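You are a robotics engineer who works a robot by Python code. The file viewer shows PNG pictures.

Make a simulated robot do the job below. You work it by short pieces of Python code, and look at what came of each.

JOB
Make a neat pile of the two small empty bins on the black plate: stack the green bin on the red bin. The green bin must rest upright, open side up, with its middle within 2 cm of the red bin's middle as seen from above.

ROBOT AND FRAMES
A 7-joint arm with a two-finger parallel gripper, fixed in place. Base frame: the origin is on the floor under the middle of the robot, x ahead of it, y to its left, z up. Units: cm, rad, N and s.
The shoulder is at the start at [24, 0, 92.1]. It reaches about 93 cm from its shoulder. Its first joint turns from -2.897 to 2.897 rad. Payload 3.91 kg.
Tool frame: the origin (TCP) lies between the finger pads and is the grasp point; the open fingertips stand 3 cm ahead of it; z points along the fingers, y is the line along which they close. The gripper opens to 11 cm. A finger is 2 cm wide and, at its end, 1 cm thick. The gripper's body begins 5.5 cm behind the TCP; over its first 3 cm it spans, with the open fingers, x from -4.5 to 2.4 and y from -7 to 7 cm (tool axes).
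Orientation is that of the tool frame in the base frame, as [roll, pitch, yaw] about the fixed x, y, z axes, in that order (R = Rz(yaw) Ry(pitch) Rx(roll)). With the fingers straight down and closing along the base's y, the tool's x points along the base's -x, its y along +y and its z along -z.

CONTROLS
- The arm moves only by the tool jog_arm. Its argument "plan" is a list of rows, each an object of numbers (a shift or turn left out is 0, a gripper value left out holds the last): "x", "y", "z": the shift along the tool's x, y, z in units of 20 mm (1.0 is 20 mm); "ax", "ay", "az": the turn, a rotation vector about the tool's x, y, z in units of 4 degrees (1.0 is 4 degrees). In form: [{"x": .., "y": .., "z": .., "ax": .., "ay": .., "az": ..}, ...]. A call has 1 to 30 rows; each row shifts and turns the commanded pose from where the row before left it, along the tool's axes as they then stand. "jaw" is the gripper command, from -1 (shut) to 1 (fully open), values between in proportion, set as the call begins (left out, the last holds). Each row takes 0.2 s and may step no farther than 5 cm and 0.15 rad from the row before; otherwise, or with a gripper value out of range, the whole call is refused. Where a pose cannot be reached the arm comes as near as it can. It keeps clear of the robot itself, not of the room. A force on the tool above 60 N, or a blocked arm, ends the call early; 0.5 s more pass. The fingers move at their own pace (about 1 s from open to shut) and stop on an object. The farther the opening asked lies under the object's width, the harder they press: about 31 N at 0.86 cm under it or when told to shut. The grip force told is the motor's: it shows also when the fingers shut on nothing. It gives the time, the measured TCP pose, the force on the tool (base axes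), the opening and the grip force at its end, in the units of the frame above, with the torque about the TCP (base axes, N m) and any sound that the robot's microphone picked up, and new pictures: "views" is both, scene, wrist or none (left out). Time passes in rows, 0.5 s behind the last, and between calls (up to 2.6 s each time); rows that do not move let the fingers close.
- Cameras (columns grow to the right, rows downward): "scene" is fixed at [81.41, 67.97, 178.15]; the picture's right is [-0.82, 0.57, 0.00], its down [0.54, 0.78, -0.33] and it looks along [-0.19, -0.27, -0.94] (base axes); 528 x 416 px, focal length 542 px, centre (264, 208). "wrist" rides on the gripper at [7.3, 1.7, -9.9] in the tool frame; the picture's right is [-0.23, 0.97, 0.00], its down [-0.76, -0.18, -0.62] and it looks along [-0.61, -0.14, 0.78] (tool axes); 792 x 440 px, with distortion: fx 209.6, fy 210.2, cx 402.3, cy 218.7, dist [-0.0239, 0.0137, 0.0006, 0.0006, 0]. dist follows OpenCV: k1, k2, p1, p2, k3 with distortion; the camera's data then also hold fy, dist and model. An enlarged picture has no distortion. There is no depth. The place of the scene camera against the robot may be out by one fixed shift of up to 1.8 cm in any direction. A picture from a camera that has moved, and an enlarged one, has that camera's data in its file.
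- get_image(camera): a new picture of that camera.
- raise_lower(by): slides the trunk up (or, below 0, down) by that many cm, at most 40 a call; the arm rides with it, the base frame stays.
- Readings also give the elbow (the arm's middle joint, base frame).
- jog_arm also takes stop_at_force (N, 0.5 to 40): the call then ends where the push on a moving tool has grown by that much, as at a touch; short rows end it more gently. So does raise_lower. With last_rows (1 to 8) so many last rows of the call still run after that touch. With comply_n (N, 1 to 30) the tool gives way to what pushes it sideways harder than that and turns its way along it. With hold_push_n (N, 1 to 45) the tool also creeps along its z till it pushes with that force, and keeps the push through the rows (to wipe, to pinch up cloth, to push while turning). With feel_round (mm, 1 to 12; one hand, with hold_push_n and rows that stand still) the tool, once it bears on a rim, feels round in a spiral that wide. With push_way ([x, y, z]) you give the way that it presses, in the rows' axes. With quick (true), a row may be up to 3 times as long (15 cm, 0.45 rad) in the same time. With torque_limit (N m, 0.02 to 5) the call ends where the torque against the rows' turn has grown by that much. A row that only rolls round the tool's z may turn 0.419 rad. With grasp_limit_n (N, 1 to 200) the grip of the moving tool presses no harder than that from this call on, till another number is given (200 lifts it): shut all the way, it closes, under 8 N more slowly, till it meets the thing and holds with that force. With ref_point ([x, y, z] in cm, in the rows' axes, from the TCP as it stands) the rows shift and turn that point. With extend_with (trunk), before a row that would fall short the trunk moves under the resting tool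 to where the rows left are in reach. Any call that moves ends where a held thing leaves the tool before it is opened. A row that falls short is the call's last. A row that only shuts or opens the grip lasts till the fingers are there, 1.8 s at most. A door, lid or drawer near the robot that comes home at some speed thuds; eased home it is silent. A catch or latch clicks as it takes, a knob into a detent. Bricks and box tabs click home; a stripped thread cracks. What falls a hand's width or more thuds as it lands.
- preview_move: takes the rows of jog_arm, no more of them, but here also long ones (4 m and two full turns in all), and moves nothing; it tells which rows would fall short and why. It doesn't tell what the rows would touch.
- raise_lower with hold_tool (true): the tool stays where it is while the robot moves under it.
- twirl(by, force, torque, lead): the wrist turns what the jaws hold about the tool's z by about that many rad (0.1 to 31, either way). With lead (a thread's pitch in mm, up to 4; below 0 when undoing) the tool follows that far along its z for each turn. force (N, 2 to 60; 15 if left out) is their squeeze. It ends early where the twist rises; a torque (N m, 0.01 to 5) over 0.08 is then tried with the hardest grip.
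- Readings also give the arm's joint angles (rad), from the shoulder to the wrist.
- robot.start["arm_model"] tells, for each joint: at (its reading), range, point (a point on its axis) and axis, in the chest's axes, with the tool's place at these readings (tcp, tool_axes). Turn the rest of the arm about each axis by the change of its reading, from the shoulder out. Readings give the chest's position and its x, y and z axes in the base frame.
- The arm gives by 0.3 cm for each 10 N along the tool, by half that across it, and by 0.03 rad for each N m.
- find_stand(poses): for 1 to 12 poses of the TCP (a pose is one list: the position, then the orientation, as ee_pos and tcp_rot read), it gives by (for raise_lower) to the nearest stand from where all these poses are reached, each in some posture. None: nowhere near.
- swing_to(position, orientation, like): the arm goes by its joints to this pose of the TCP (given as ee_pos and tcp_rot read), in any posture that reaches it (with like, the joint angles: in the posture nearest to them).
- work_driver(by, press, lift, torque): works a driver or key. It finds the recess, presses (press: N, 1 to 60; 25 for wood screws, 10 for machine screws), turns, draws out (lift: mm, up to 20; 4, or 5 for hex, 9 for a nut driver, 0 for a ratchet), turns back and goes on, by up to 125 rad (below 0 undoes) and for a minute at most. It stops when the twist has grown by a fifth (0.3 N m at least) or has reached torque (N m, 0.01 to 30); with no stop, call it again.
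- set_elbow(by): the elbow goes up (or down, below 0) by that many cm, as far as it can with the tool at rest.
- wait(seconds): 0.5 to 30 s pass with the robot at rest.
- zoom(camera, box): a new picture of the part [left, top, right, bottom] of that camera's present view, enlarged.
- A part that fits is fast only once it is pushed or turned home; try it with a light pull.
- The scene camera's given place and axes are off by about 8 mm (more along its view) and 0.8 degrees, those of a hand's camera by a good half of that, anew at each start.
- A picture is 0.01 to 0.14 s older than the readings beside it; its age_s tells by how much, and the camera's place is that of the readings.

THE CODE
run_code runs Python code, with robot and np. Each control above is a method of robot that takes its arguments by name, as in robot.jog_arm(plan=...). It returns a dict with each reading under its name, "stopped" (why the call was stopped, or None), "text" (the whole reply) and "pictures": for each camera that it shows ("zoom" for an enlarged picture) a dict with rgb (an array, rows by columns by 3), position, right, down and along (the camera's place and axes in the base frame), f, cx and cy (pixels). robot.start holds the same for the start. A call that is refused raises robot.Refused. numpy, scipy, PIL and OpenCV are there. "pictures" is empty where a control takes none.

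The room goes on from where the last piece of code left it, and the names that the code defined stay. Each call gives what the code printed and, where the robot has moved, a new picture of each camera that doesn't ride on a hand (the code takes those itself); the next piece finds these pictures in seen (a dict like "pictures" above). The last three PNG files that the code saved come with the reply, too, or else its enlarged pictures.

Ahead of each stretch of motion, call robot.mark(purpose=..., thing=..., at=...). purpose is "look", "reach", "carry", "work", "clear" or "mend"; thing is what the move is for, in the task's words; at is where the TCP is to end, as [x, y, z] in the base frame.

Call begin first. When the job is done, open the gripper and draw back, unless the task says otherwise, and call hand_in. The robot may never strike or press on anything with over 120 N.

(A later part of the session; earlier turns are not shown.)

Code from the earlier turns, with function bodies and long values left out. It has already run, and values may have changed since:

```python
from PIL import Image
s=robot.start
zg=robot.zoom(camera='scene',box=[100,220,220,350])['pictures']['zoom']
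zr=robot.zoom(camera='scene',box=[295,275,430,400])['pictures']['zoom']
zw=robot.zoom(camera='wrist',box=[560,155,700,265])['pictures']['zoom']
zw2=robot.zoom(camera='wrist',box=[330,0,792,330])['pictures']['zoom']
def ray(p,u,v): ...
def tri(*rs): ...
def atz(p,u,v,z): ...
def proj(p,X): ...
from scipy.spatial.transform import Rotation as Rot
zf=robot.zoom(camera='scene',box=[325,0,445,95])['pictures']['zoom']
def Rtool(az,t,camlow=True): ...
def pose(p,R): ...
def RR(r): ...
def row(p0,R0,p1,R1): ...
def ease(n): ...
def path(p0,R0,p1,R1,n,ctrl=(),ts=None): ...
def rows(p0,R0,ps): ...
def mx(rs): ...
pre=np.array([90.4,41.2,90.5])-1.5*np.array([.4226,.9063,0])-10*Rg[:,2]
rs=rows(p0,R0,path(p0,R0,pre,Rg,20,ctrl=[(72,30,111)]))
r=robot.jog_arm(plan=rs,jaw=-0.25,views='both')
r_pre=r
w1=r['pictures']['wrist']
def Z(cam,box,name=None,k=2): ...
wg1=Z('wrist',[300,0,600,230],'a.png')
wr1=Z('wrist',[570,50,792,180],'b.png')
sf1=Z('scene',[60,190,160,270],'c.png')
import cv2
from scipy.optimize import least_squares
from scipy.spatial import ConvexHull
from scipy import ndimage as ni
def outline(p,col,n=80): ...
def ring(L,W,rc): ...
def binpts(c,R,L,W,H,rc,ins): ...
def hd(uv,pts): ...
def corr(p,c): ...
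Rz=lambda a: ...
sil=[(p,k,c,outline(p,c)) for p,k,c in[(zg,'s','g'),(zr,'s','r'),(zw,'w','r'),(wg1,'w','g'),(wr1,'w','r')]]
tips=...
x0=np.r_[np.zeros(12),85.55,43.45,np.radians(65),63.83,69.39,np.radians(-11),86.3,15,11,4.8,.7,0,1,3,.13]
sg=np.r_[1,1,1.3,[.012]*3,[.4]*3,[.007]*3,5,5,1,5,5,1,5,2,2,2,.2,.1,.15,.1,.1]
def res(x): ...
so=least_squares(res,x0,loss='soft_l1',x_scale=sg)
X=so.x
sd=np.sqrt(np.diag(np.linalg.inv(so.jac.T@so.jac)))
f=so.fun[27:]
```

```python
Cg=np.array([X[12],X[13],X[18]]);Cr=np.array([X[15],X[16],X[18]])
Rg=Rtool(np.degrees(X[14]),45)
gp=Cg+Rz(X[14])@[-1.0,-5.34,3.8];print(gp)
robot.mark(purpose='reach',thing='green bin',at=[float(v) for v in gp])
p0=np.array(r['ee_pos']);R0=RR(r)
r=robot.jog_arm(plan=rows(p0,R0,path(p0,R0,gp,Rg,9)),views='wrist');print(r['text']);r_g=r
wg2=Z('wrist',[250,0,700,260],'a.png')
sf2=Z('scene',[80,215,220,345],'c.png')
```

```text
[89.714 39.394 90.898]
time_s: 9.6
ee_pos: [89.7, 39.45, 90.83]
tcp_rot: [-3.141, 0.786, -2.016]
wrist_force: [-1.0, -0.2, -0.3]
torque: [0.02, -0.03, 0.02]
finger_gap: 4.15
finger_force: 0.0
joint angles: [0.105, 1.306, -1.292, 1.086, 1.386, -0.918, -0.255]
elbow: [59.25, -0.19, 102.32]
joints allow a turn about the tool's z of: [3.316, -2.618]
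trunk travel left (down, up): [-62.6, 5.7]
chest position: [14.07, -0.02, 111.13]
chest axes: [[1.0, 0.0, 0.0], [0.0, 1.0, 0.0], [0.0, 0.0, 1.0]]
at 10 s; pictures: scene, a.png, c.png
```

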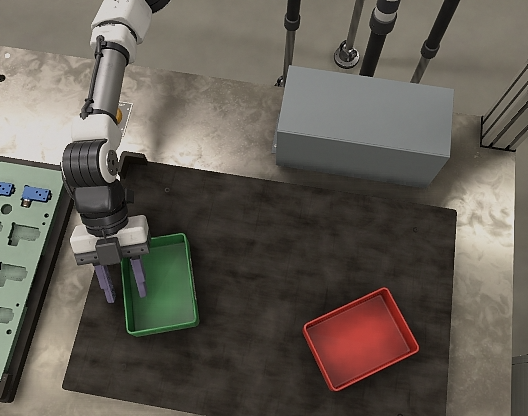

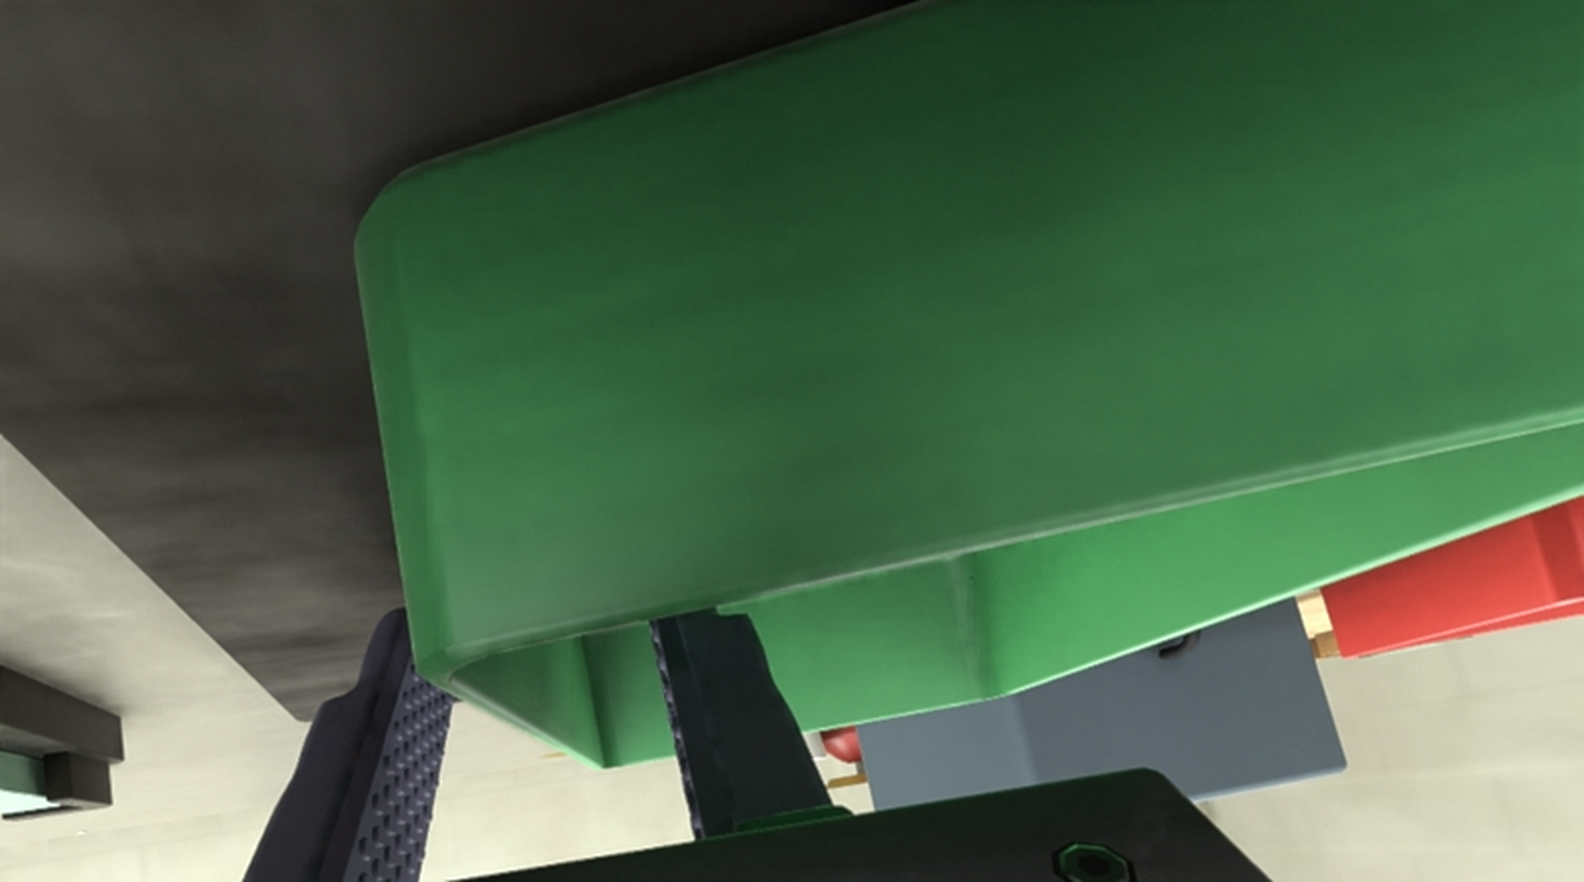

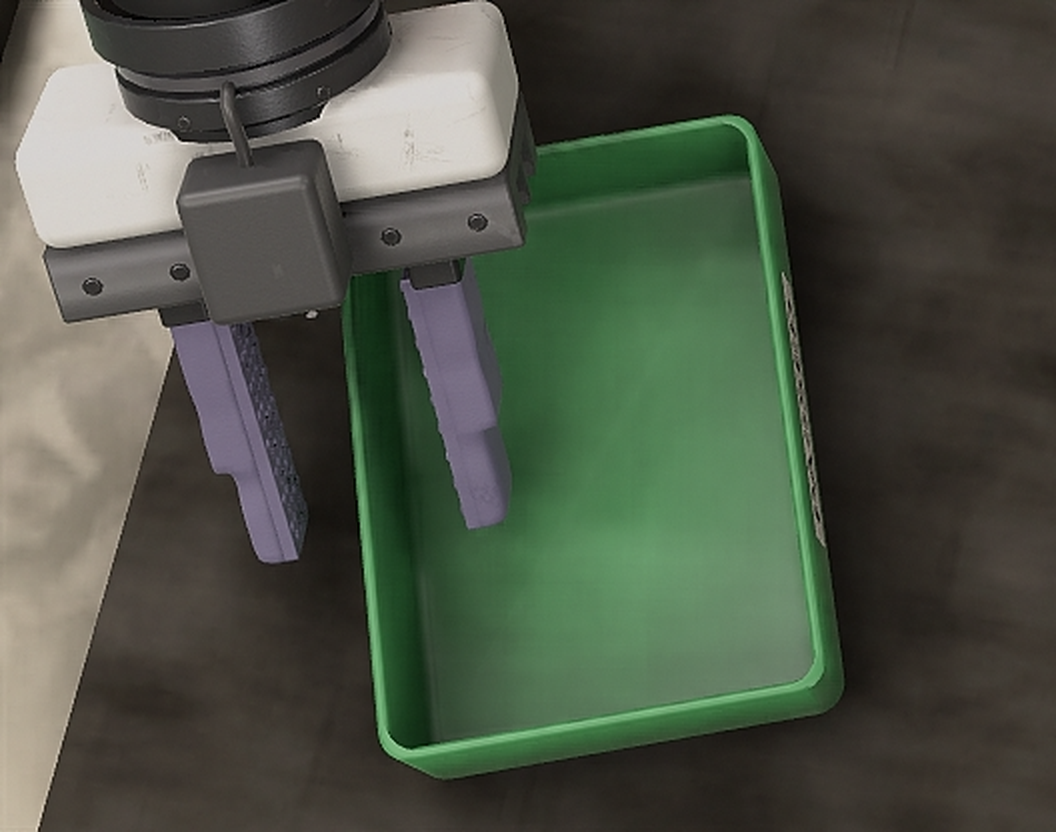

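```python
r=robot.jog_arm(plan=[{}],jaw=-1);print(r['text']);r_c=r
wg3=Z('wrist',[250,0,700,260],'a.png',1)
sf3=Z('scene',[80,215,220,345],'c.png')
am=s['arm_model']
def fk(q,cz):
    T=np.eye(4);P=[];A=[]
    for i in range(7):
        a=np.array(am['axis'][i]);pt=np.array(am['point'][i])
        P.append(T[:3,:3]@pt+T[:3,3]);A.append(T[:3,:3]@a)
        M=np.eye(4);M[:3,:3]=Rot.from_rotvec(a*(q[i]-am['at'][i])).as_matrix();M[:3,3]=pt-M[:3,:3]@pt;T=T@M
    o=np.array([14.04,0,cz])
    return T[:3,:3]@am['tcp']+T[:3,3]+o,T[:3,:3]@np.array(am['tool_axes']).T,np.array(P)+o,np.array(A)
def sim(q,cz,ps):
    q=np.array(q,float);out=[]
    for p,R in ps:
        for it in range(30):
            t,Q,P,A=fk(q,cz);J=np.vstack([np.cross(A,t-P).T/100,A.T])
            e=np.r_[(p-t)/100,Rot.from_matrix(R@Q.T).as_rotvec()]
            q+=0.3*J.T@np.linalg.solve(J@J.T+1e-5*np.eye(6),e)
        out.append((q.copy(),P[3],np.linalg.norm(P[5]-P[1])))
    return out
pa=np.array([38.3,35.42,109.55])
print(sim([-0.068,1.888,-1.206,2.073,2.03,-1.717,2.234],111,path(pa,RR(s),pre,Rtool(65,45),20,ctrl=[(72,30,111)]))[-1])
print(sim(r_pre['joint angles'],111,path(pre,Rg,gp,Rg,9))[-1])
Rr=Rtool(np.degrees(X[17]),45);tp=Cr+Rz(X[17])@[-1.0,-5.34,3.8+4.2+2]
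for o in sim(r['joint angles'],111,path(gp,Rg,tp,Rr,10,ctrl=[gp+[0,0,12],tp+[0,0,4]])):print(o)
```

```text
time_s: 10.6
ee_pos: [89.69, 39.44, 90.84]
tcp_rot: [-3.141, 0.786, -2.016]
wrist_force: [0.9, -0.4, -0.4]
mean force: [0.18, 0.12, 0.11]
torque: [0.0, 0.05, 0.04]
finger_gap: 0.27
finger_force: 29.7
joint angles: [0.105, 1.306, -1.293, 1.087, 1.386, -0.916, -0.255]
elbow: [59.25, -0.19, 102.32]
joints allow a turn about the tool's z of: [3.316, -2.618]
trunk travel left (down, up): [-62.6, 5.7]
chest position: [14.07, -0.02, 111.13]
chest axes: [[1.0, 0.0, 0.0], [0.0, 1.0, 0.0], [0.0, 0.0, 1.0]]
(array([ 0.309,  1.362, -1.279,  1.374,  1.411, -1.03 , -0.151]), array([ 58.815,  -7.543, 104.519]), np.float64(60.1499611496965))
(array([ 0.107,  1.308, -1.294,  1.088,  1.389, -0.917, -0.256]), array([ 59.21 ,  -0.367, 102.567]), np.float64(65.25107575067051))
(array([ 0.113,  1.322, -1.3  ,  1.115,  1.356, -0.919, -0.183]), array([ 59.316,  -0.588, 103.032]), np.float64(64.82989580808785))
(array([ 0.122,  1.361, -1.324,  1.193,  1.257, -0.932,  0.035]), array([ 59.579,  -0.9  , 104.337]), np.float64(63.52655120796963))
(array([ 0.102,  1.412, -1.353,  1.306,  1.09 , -0.994,  0.379]), array([ 59.871,  -0.2  , 106.068]), np.float64(61.47311427676603))
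(array([ 0.013,  1.462, -1.377,  1.401,  0.907, -1.144,  0.768]), array([ 59.939,   3.001, 107.769]), np.float64(59.59709925756652))
(array([-0.162,  1.504, -1.4  ,  1.407,  0.78 , -1.355,  1.108]), array([ 58.964,   9.231, 109.181]), np.float64(59.46458280190728))
(array([-0.388,  1.529, -1.421,  1.294,  0.717, -1.547,  1.359]), array([ 56.04 ,  16.829, 110.014]), np.float64(61.70331365898395))
(array([-0.602,  1.537, -1.434,  1.097,  0.688, -1.669,  1.519]), array([ 51.731,  23.257, 110.256]), np.float64(65.10677248641511))
(array([-0.762,  1.537, -1.441,  0.891,  0.674, -1.722,  1.609]), array([ 47.669,  27.373, 110.232]), np.float64(68.00869005597283))
(array([-0.855,  1.535, -1.442,  0.74 ,  0.668, -1.735,  1.651]), array([ 45.028,  29.445, 110.167]), np.float64(69.67902511584393))
(array([-0.885,  1.535, -1.443,  0.684,  0.666, -1.736,  1.663]), array([ 44.138,  30.059, 110.139]), np.float64(70.19494205190666))
at 11 s; pictures: scene, a.png, c.png
```

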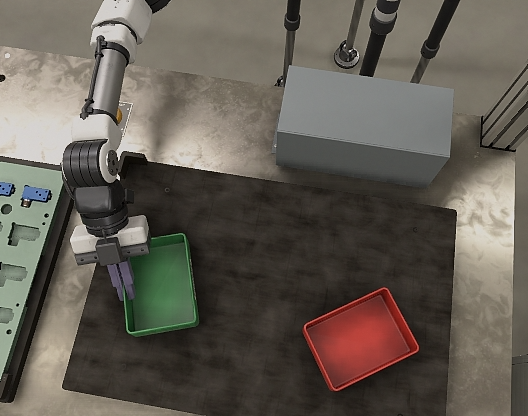

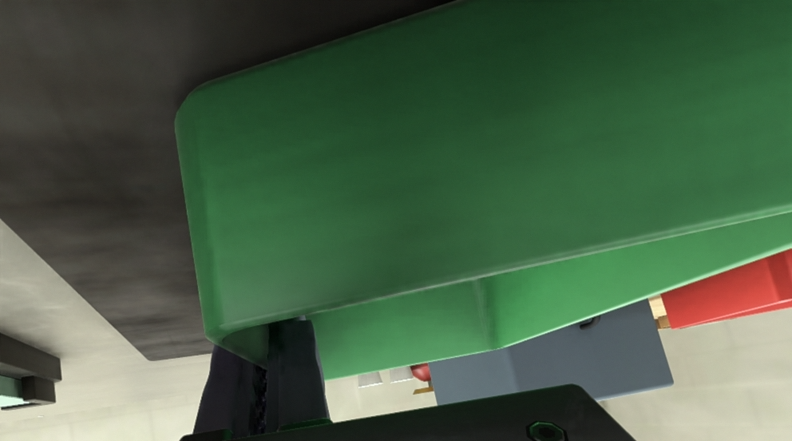

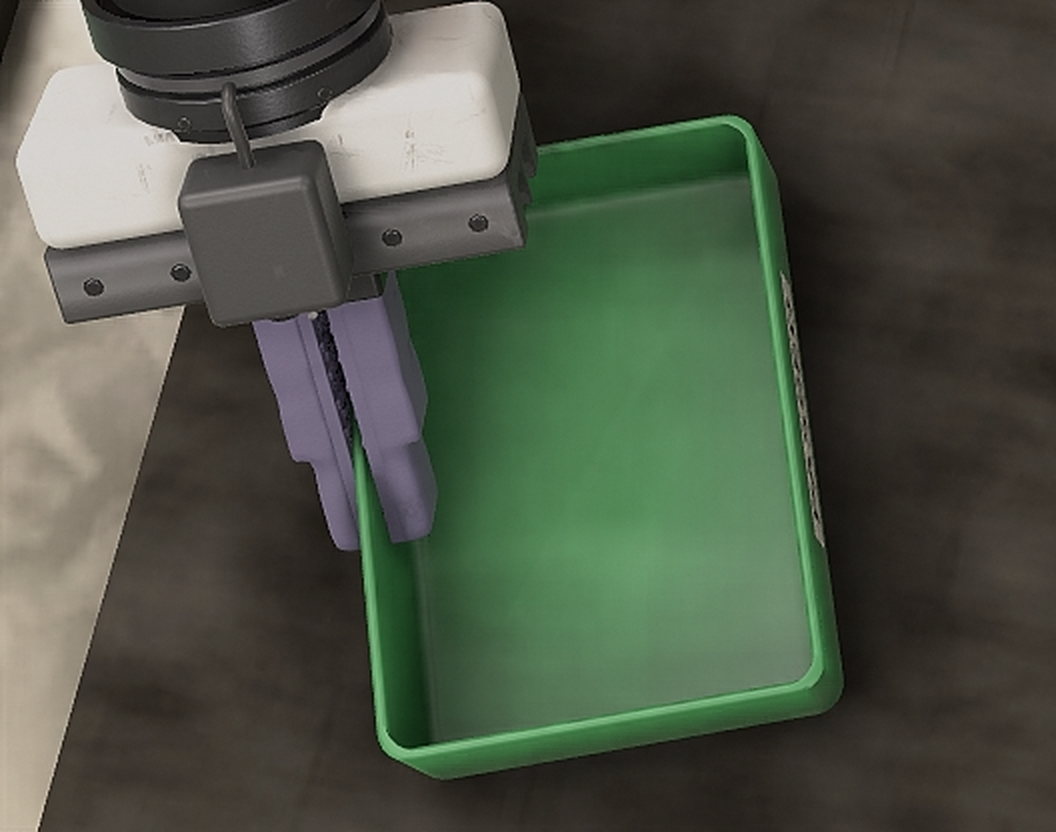

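```python
p0=np.array(r['ee_pos']);R0=RR(r)
dR=Rz(X[17]-X[14]);H=X[21]
place=Cr+[0,0,H]+dR@(p0-Cg);Rr=dR@R0
tp=place+[0,0,1.8]
ps=path(p0,R0,tp,Rr,26,ctrl=[p0+[0,0,13],tp+[0,0,4]]);rs=rows(p0,R0,ps)
print(place,mx(rs));pv=robot.preview_move(plan=rs)['text'];print(pv)
if pv.startswith('every'):
    robot.mark(purpose='carry',thing='green bin',at=[float(v) for v in place])
    r=robot.jog_arm(plan=rs,views='wrist');print(r['text']);r_h=r
    w4=r['pictures']['wrist'];Image.fromarray(w4['rgb']).resize((1584,880),Image.LANCZOS).save('w.png')
    wg4=Z('wrist',[250,0,700,260],'a.png',1)
    sf4=Z('scene',[285,275,445,410],'c.png')
```

```text
[62.185 63.32  95.021] (np.float64(3.2122871463781677), np.float64(0.0775559013397095))
every row is in reach
time_s: 13.8
ee_pos: [74.09, 53.13, 100.34]
tcp_rot: [-3.141, 0.787, -2.735]
wrist_force: [-0.4, -0.5, -0.5]
torque: [0.0, -0.01, 0.02]
finger_gap: 0.0
finger_force: 15.3
joint angles: [-0.229, 1.524, -1.417, 1.381, 0.764, -1.412, 1.203]
elbow: [58.38, 11.62, 110.14]
joints allow a turn about the tool's z of: [2.967, -4.538]
trunk travel left (down, up): [-62.6, 5.6]
chest position: [14.07, -0.03, 111.14]
chest axes: [[1.0, 0.0, 0.0], [0.0, 1.0, 0.0001], [0.0, -0.0001, 1.0]]
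stopped in row 14: the held thing left the tool; the commanded pose is now the measured one
at 14 s; pictures: scene, w.png, a.png, c.png
```

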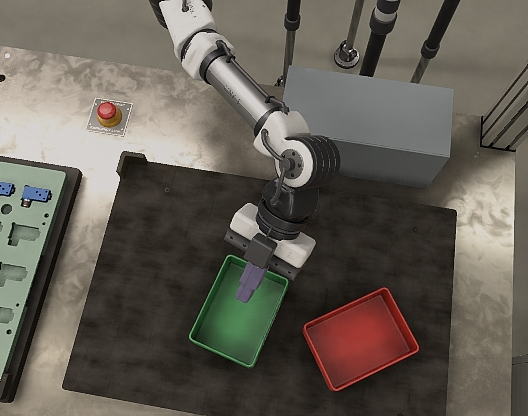

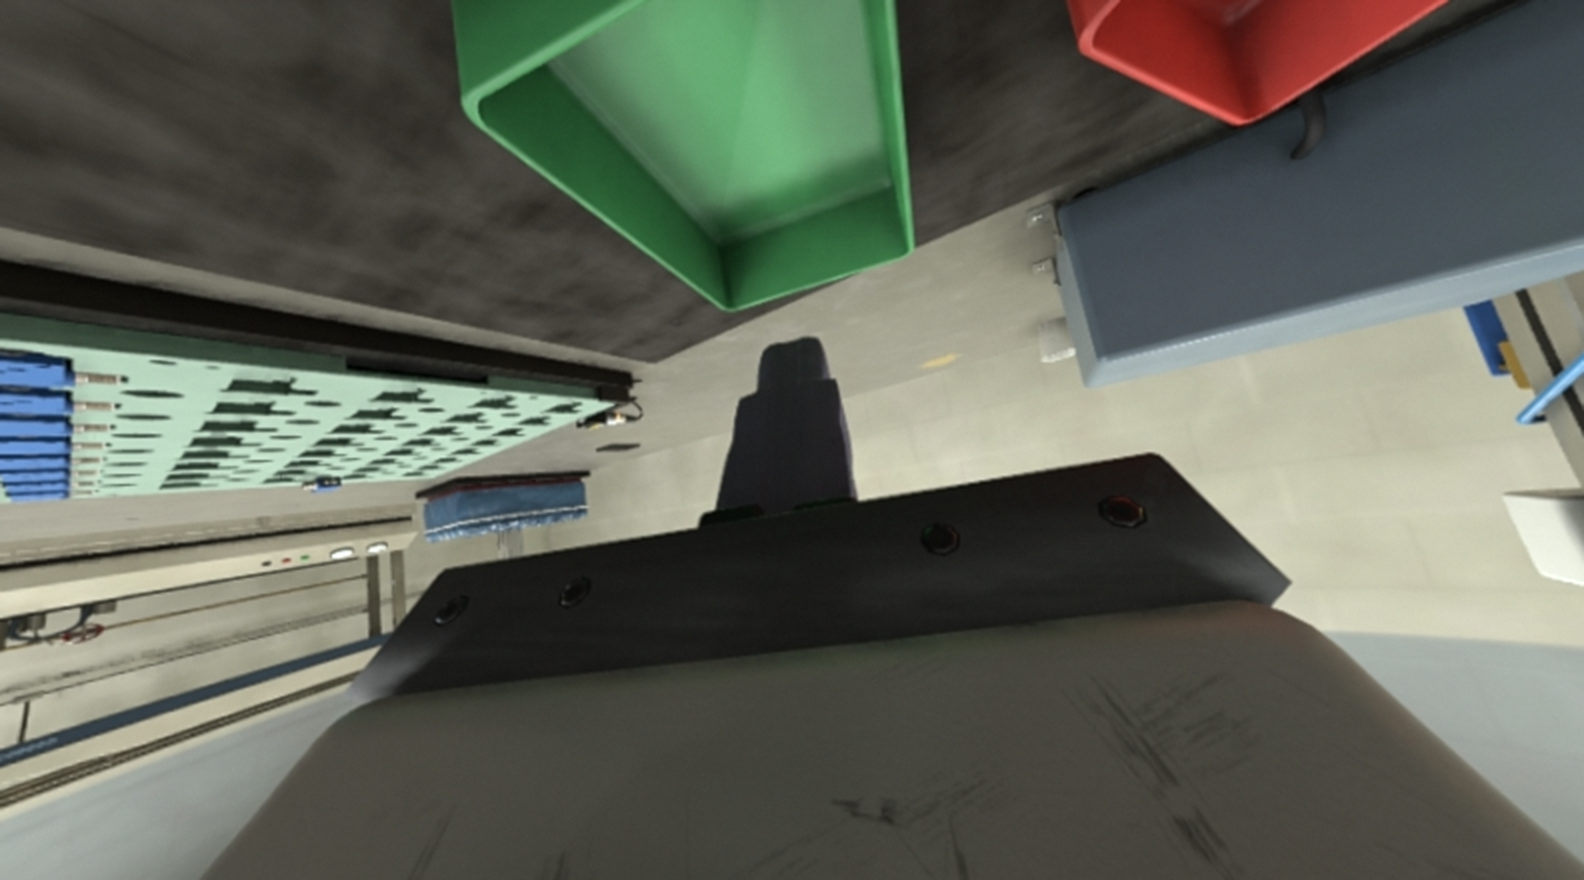

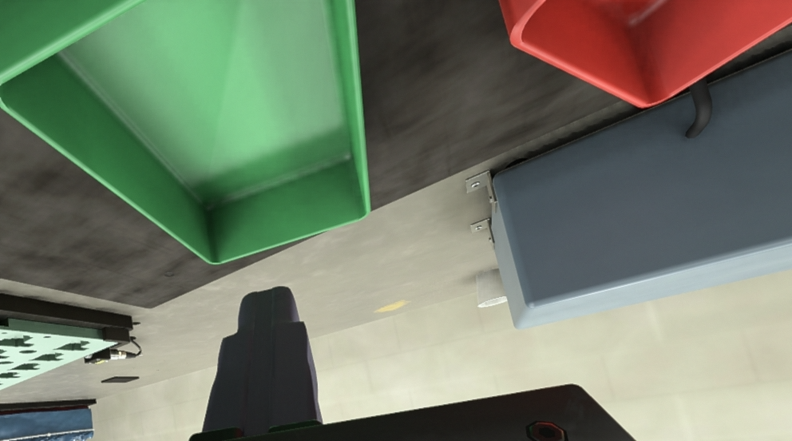

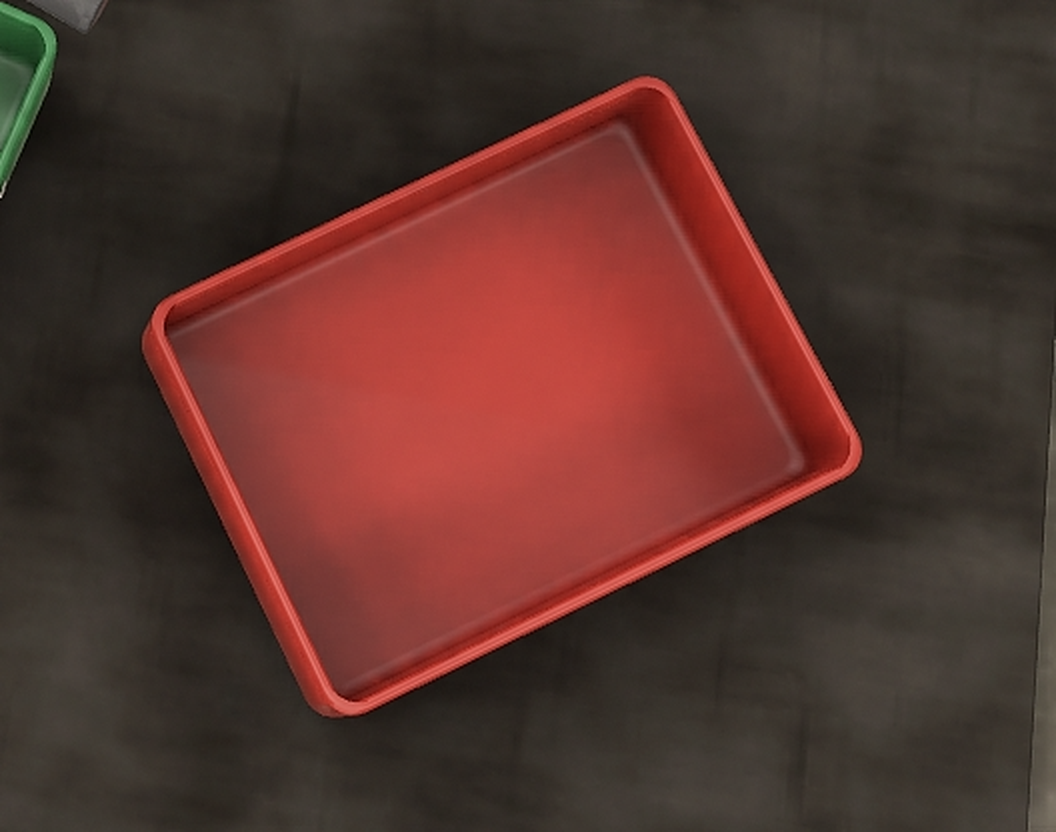

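```python
r=robot.wait(seconds=0.5);print(r['text'])
sg5=Z('scene',[170,245,320,380],'c.png')
wg5=Z('wrist',[200,0,560,200],'a.png')
wr5=Z('wrist',[510,0,750,130],'b.png',1)
```

```text
time_s: 14.3
ee_pos: [74.09, 53.15, 100.35]
tcp_rot: [-3.141, 0.787, -2.735]
wrist_force: [0.8, -0.4, 0.4]
mean force: [0.07, 0.08, 0.46]
torque: [0.03, 0.02, -0.01]
finger_gap: 0.0
finger_force: 15.1
joint angles: [-0.23, 1.524, -1.417, 1.381, 0.764, -1.412, 1.201]
elbow: [57.86, 11.51, 109.96]
trunk travel left (down, up): [-62.6, 5.6]
chest position: [14.07, -0.02, 111.13]
chest axes: [[1.0, 0.0, 0.0], [0.0, 1.0, 0.0], [0.0, 0.0, 1.0]]
at 14 s; pictures: scene, c.png, a.png, b.png
```

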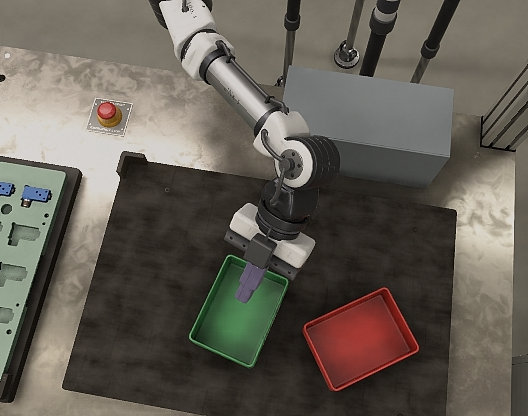

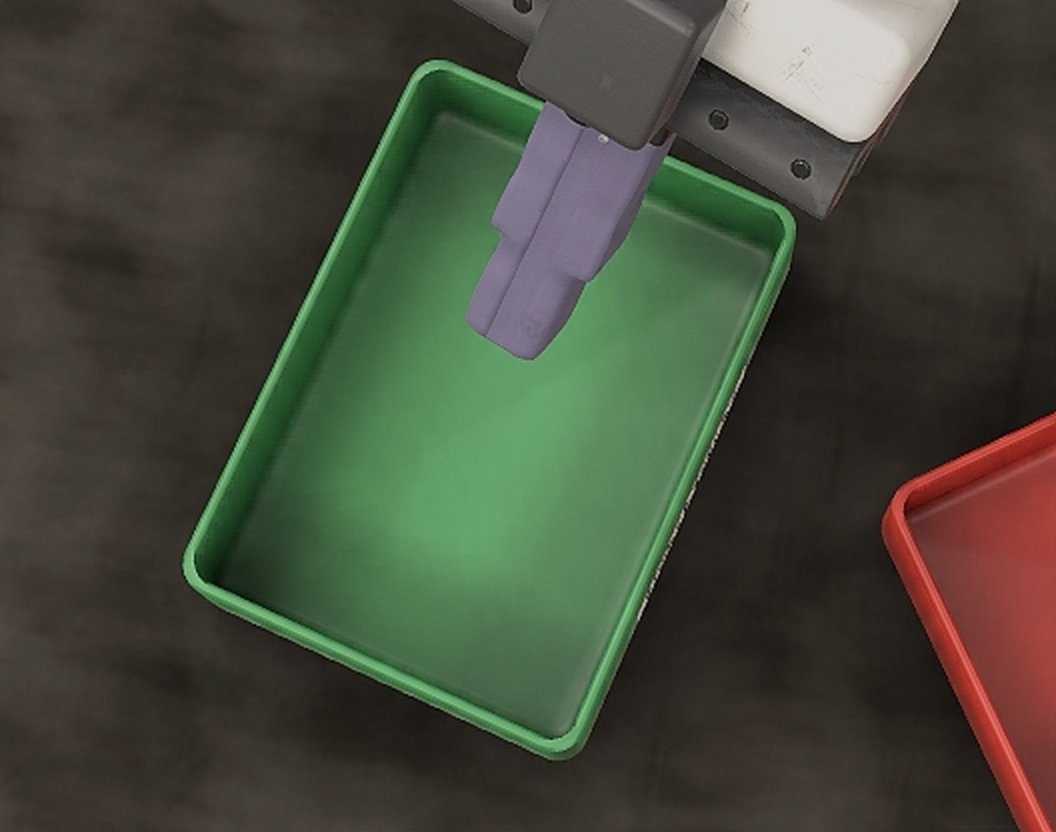

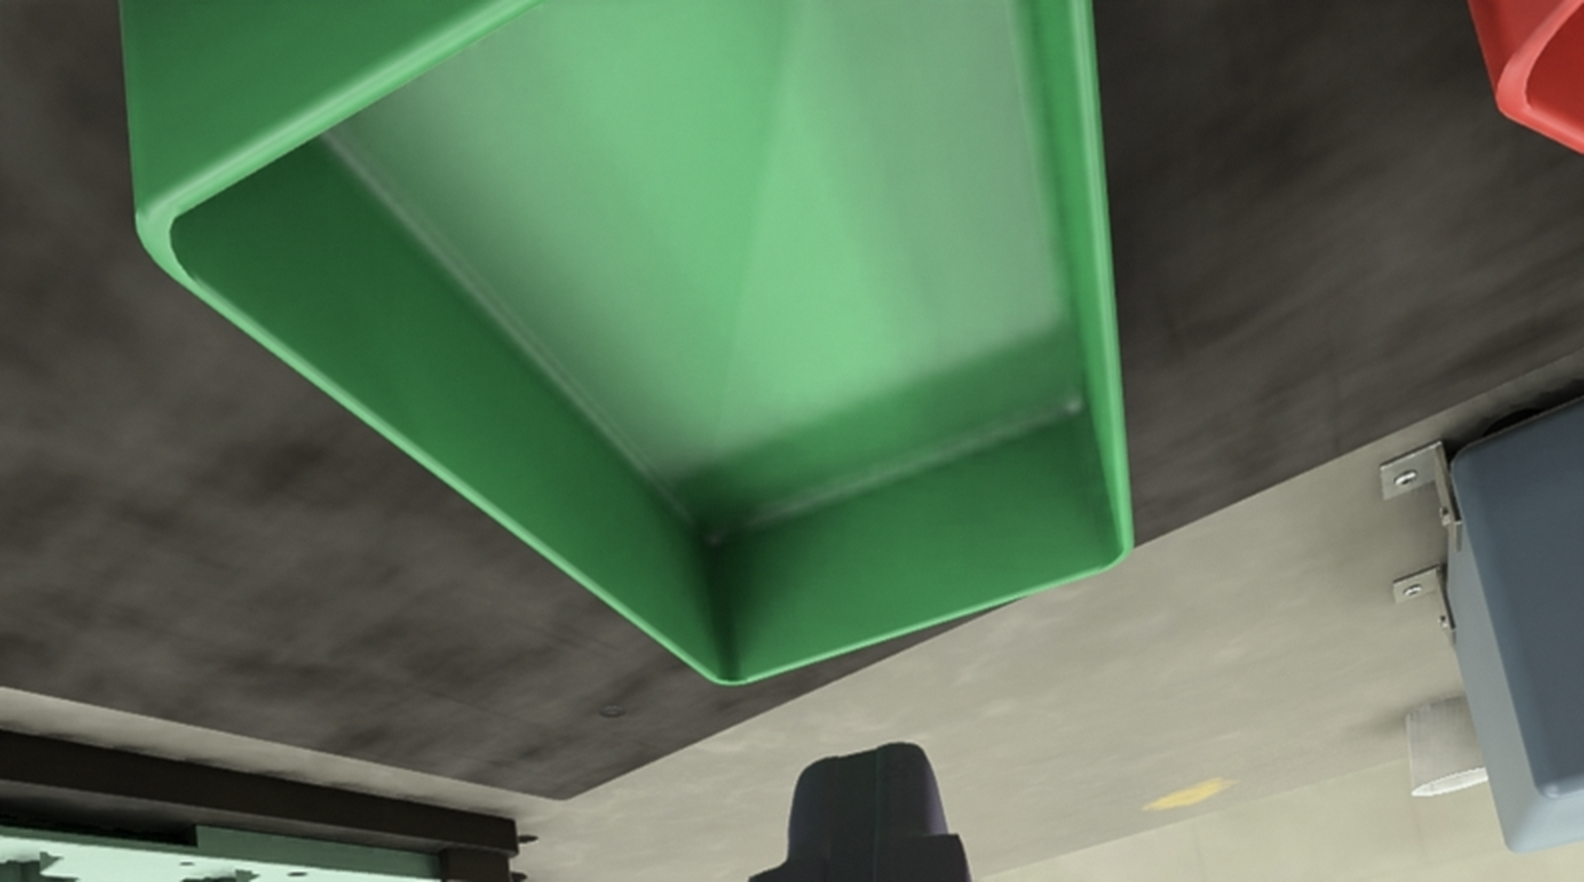

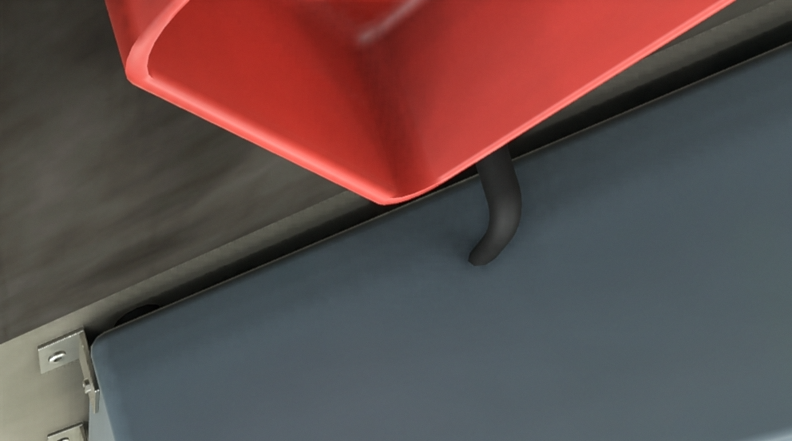

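```python
sil=[(p,k,c,outline(p,c[0])) for p,k,c in[(zg,'s','g'),(zr,'s','r'),(zw,'w','r'),(wg1,'w','g'),(wr1,'w','r'),(wg2,'w','g'),(sf4,'s','r'),(sg5,'s','g2'),(wg5,'w','g2'),(wr5,'w','r')]]
tips.append((sf2,'s',r_g,[(-1,-1,149.5,279.5),(1,-1,154,258),(-1,1,233.5,263.5)]))
c2=atz(corr(sg5,X[:6]),245,204,91.28)
x0b=np.r_[x0,c2[0],c2[1],np.radians(30)];sgb=np.r_[sg,5,5,1]
def res(x):
    cc={'s':x[:6],'w':x[6:12]};o=[(x-x0b)/sgb]
    for p,k,c,pts in sil:
        b={'g':x[12:15],'r':x[15:18],'g2':x[27:30]}[c]
        o.append((hd(proj(corr(p,cc[k]),binpts([b[0],b[1],x[18]],Rz(b[2]),*x[19:24])),pts))/(6 if p is wg2 else 2.5))
    for p,k,rd,l in tips:
        for sx,sy,u,v in l:
            Y=np.array(rd['ee_pos'])+RR(rd)@[sx*x[24],sy*(rd['finger_gap']/2+x[26]),x[25]]
            o.append((proj(corr(p,cc[k]),Y)-[u,v])/2.)
    return np.concatenate(o)
so=least_squares(res,np.r_[X[:27],x0b[27:]],loss='soft_l1',x_scale=sgb);X=so.x
print(X[:6],X[6:12]);print(X[12:18],np.degrees(X[[14,17,29]]),X[18:])
f=so.fun[30:]
for i in range(10):print(round(np.median(np.abs(f[80*i:80*i+80]))*2.5,2),round(np.abs(f[80*i:80*i+80]).max()*2.5,1))
for i,(p,R) in enumerate(ps[:15]):print(i+1,p,np.degrees(np.arctan2(R[1,2],R[0,2])).round(1),p+R@RR(r_c).T@(Cg-r_c['ee_pos']))
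```

```text
[-0.356  1.039  0.744  0.012 -0.002  0.013] [-0.089  0.028  0.313 -0.001 -0.007  0.011]
[85.696 42.383  1.124 64.888 69.082  0.195] [64.372 11.153 30.643] [87.597 16.381 10.537  3.367  0.61   0.047  1.035  3.042  0.093 78.029 54.448  0.535]
3.39 19.7
19.12 57.7
14.06 55.6
0.83 15.5
12.66 50.8
1.78 6.0
17.81 53.7
4.52 27.4
11.98 42.2
41.25 110.0
1 [89.689 39.441 90.995] 64.1 [85.336 42.614 87.253]
2 [89.67  39.457 91.44 ] 63.3 [85.367 42.697 87.698]
3 [89.593 39.524 92.135] 61.8 [85.372 42.87  88.394]
4 [89.4   39.692 93.027] 59.9 [85.296 43.179 89.285]
5 [89.026 40.017 94.052] 57.5 [85.072 43.674 90.31 ]
6 [88.408 40.553 95.144] 54.6 [84.641 44.403 91.402]
7 [87.495 41.346 96.237] 51.4 [83.952 45.402 92.495]
8 [86.257 42.42  97.272] 47.8 [82.975 46.69  93.53 ]
9 [84.69  43.781 98.196] 43.9 [81.702 48.262 94.455]
10 [82.814 45.41  98.972] 39.8 [80.154 50.093 95.23 ]
11 [80.679 47.263 99.572] 35.6 [78.375 52.131 95.83 ]
12 [78.357 49.279 99.983] 31.2 [76.432 54.309 96.241]
13 [ 75.937  51.38  100.206] 26.7 [74.407 56.544 96.464]
14 [ 73.518  53.481 100.251] 22.3 [72.392 58.748 96.509]
15 [ 71.196  55.497 100.141] 17.9 [70.476 60.835 96.399]
at 14 s; pictures: none, as the robot has not moved
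```

```python
def projc(p,P):
    z=(P-p['position'])@p['along']-1.0
    if (z<0).any():
        A,B=P[z>=0],P[z<0];za,zb=z[z>=0],z[z<0]
        t=za[:,None]/(za[:,None]-zb[None]);P=np.vstack([A,(A[:,None]+t[...,None]*(B[None]-A[:,None])).reshape(-1,3)])
    return proj(p,P)
def res(x):
    cc={'s':x[:6],'w':x[6:12]};o=[(x-x0b)/sgb]
    for p,k,c,pts in sil:
        b={'g':x[12:15],'r':x[15:18],'g2':x[27:30]}[c]
        o.append((hd(projc(corr(p,cc[k]),binpts([b[0],b[1],x[18]],Rz(b[2]),*x[19:24])),pts))/(6 if p is wg2 else 2.5))
    for p,k,rd,l in tips:
        for sx,sy,u,v in l:
            Y=np.array(rd['ee_pos'])+RR(rd)@[sx*x[24],sy*(rd['finger_gap']/2+x[26]),x[25]]
            o.append((proj(corr(p,cc[k]),Y)-[u,v])/2.)
    return np.concatenate(o)
xi=np.r_[-0.324,0.824,1.137,0.016,-0.001,0.009,0.225,0.061,0.531,0.001,-0.007,0.01,85.321,42.59,1.127,64.133,68.342,-0.189,87.098,14.935,11.009,4.181,0.706,0.055,1.031,3.04,0.09,78,54.4,.535]
so=least_squares(res,xi,loss='soft_l1',x_scale=sgb);X=so.x
print(X[:6],X[6:12]);print(X[12:18],np.degrees(X[[14,17,29]]),X[18:])
f=so.fun[30:]
for i in range(10):print(round(np.median(np.abs(f[80*i:80*i+80]))*2.5,2),round(np.abs(f[80*i:80*i+80]).max()*2.5,1))
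print(f[800:]*2)
```

```text
[-0.46   0.776  1.168  0.013  0.     0.007] [ 0.196 -0.041  0.574 -0.001 -0.007  0.008]
[85.379 42.696  1.131 64.121 68.456 -0.188] [ 64.798 -10.799  30.912] [86.933 14.958 11.017  4.176  0.699  0.048  1.049  3.164  0.092 77.012 53.922  0.54 ]
0.27 1.5
0.28 1.0
0.37 10.6
0.56 2.0
0.67 2.0
0.5 1.9
0.28 0.9
0.4 1.8
0.54 2.1
0.35 1.5
[-1.509 -1.525 -0.722  1.908 -0.193 -1.608 -0.236  0.223  1.441  5.573 -1.373  1.118  1.403 -0.286  1.642 -3.238  1.694 -4.028  4.484 -0.296  3.483
 -4.31   2.281  0.685  0.022  2.466  0.912  0.772  1.73   4.085]
at 14 s; pictures: none, as the robot has not moved
```

```python
Cg=np.array([X[27],X[28],X[18]]);Cr=np.array([X[15],X[16],X[18]]);H=X[21]
Rg=Rtool(np.degrees(X[29]),45)
gp=Cg+Rz(X[29])@[-0.7,-5.34,3.57];print(gp)
robot.mark(purpose='mend',thing='green bin',at=[float(v) for v in gp])
p0=np.array(r['ee_pos']);R0=RR(r)
r=robot.jog_arm(plan=rows(p0,R0,path(p0,R0,gp,Rg,14,ctrl=[gp+[0,0,8.5],gp+[0,0,5]])),jaw=-0.3);print(r['text']);r_g2=r
wg6=Z('wrist',[250,0,700,260],'a.png',1)
sg6=Z('scene',[170,245,320,380],'c.png')
```

```text
[79.155 48.981 90.503]
time_s: 17.4
ee_pos: [79.14, 48.83, 90.53]
tcp_rot: [-3.137, 0.787, -2.604]
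wrist_force: [-0.6, -0.4, -0.7]
torque: [0.01, -0.01, 0.0]
finger_gap: 3.8
finger_force: 0.1
joint angles: [-0.073, 1.381, -1.504, 1.391, 0.705, -1.154, 1.056]
elbow: [59.04, 6.33, 104.5]
joints allow a turn about the tool's z of: [3.84, -4.538]
trunk travel left (down, up): [-62.6, 5.6]
chest position: [14.06, -0.03, 111.1]
chest axes: [[1.0, 0.0, 0.0001], [0.0, 1.0, 0.0001], [-0.0001, -0.0001, 1.0]]
at 17 s; pictures: scene, a.png, c.png
```

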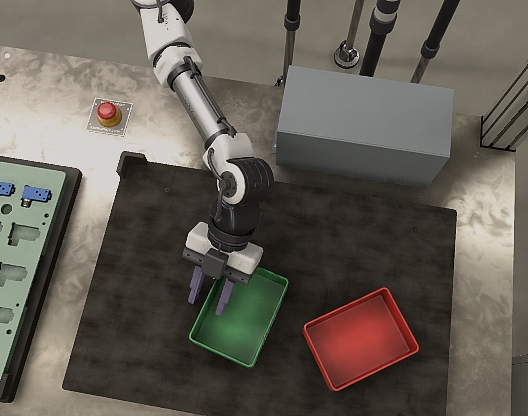

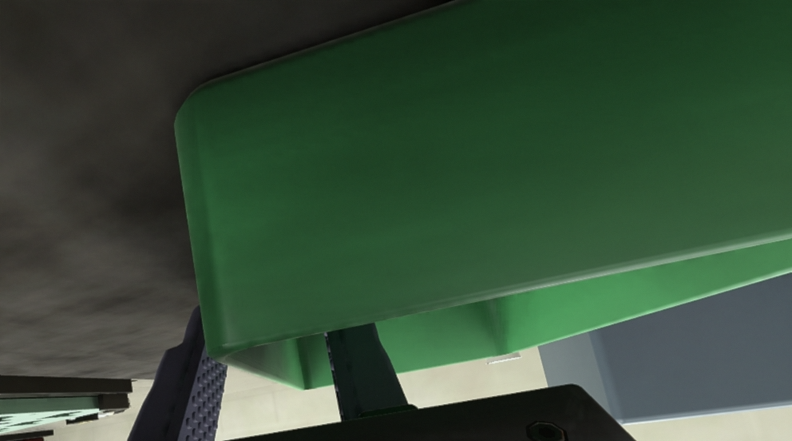

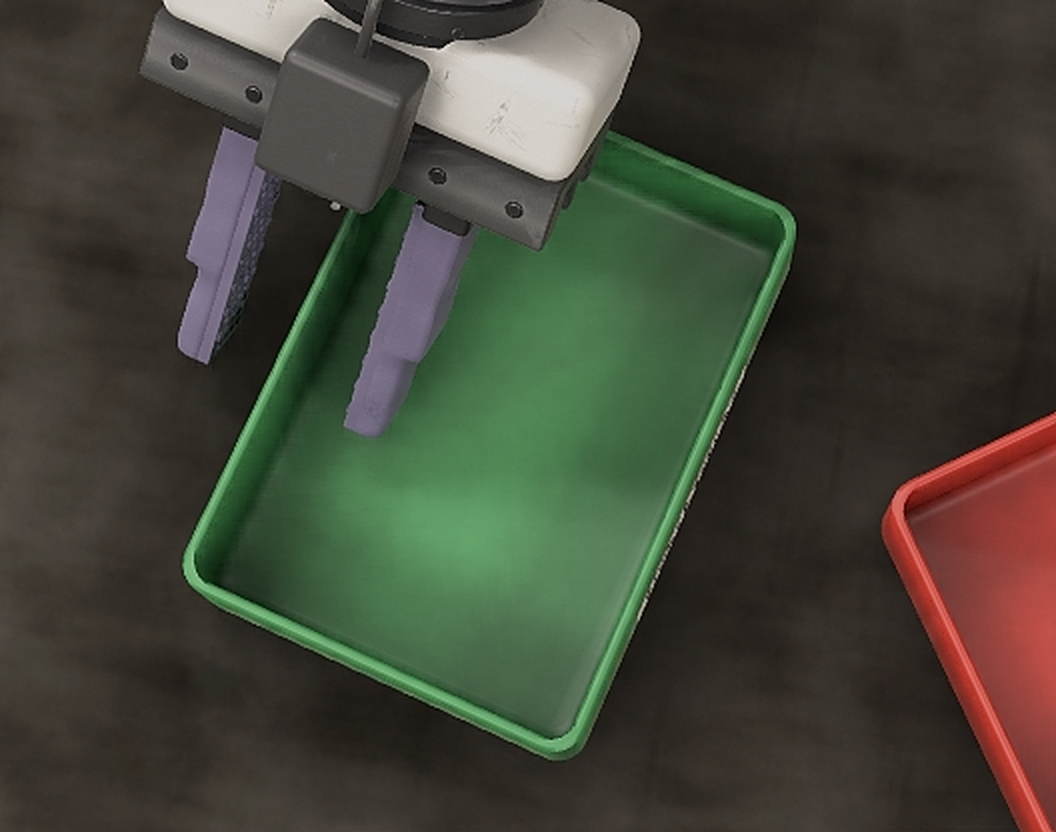

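```python
r=robot.jog_arm(plan=[{},{}],jaw=-1);print(r['text']);r_c=r
wa=Z('wrist',[250,0,700,260]);sg7=Z('scene',[170,245,320,380])
p0=np.array(r['ee_pos']);R0=RR(r)
dR=Rz(X[17]-X[29]);place=Cr+[0,0,H]+dR@(p0-Cg);Rr=dR@R0
robot.mark(purpose='carry',thing='green bin',at=[float(v) for v in place])
r=robot.jog_arm(plan=rows(p0,R0,path(p0,R0,p0+[0,0,2],R0,4)));print(r['text'])
wb=Z('wrist',[250,0,700,260])
r=robot.wait(seconds=1.5);print(r['text'])
wc=Z('wrist',[250,0,700,260])
Image.fromarray(np.vstack([wa['rgb'],wb['rgb'],wc['rgb']])).save('a.png')
sg8=Z('scene',[170,245,320,380],'c.png')
```

```text
time_s: 18.4
ee_pos: [79.15, 48.82, 90.53]
tcp_rot: [-3.14, 0.786, -2.596]
wrist_force: [0.3, 0.1, 0.2]
mean force: [0.1, 0.32, 0.03]
torque: [0.02, 0.0, -0.03]
finger_gap: 0.25
finger_force: 31.7
joint angles: [-0.072, 1.381, -1.503, 1.393, 0.709, -1.148, 1.047]
elbow: [59.18, 6.07, 104.62]
joints allow a turn about the tool's z of: [3.84, -4.538]
trunk travel left (down, up): [-62.6, 5.6]
chest position: [14.07, -0.02, 111.1]
chest axes: [[1.0, 0.0, 0.0], [0.0, 1.0, 0.0], [0.0, 0.0, 1.0]]
time_s: 19.6
ee_pos: [79.0, 48.96, 92.5]
tcp_rot: [-3.137, 0.788, -2.594]
wrist_force: [-0.4, 0.5, -1.2]
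torque: [-0.05, -0.04, 0.0]
finger_gap: 0.25
finger_force: 31.0
joint angles: [-0.072, 1.401, -1.478, 1.401, 0.731, -1.176, 1.031]
elbow: [59.08, 6.19, 105.57]
joints allow a turn about the tool's z of: [3.84, -4.538]
trunk travel left (down, up): [-62.6, 5.6]
chest position: [14.08, -0.01, 111.09]
chest axes: [[1.0, 0.0, -0.0001], [0.0, 1.0, -0.0001], [0.0001, 0.0001, 1.0]]
time_s: 21.1
ee_pos: [79.01, 48.95, 92.52]
tcp_rot: [-3.137, 0.788, -2.595]
wrist_force: [-0.4, 0.1, -0.2]
mean force: [-0.08, 0.03, -0.75]
torque: [-0.02, -0.05, -0.04]
finger_gap: 0.25
finger_force: 30.9
joint angles: [-0.072, 1.401, -1.478, 1.401, 0.731, -1.176, 1.031]
elbow: [59.08, 6.19, 105.57]
trunk travel left (down, up): [-62.6, 5.6]
chest position: [14.08, -0.02, 111.1]
chest axes: [[1.0, 0.0, -0.0001], [0.0, 1.0, -0.0001], [0.0001, 0.0001, 1.0]]
at 21 s; pictures: scene, a.png, c.png
```

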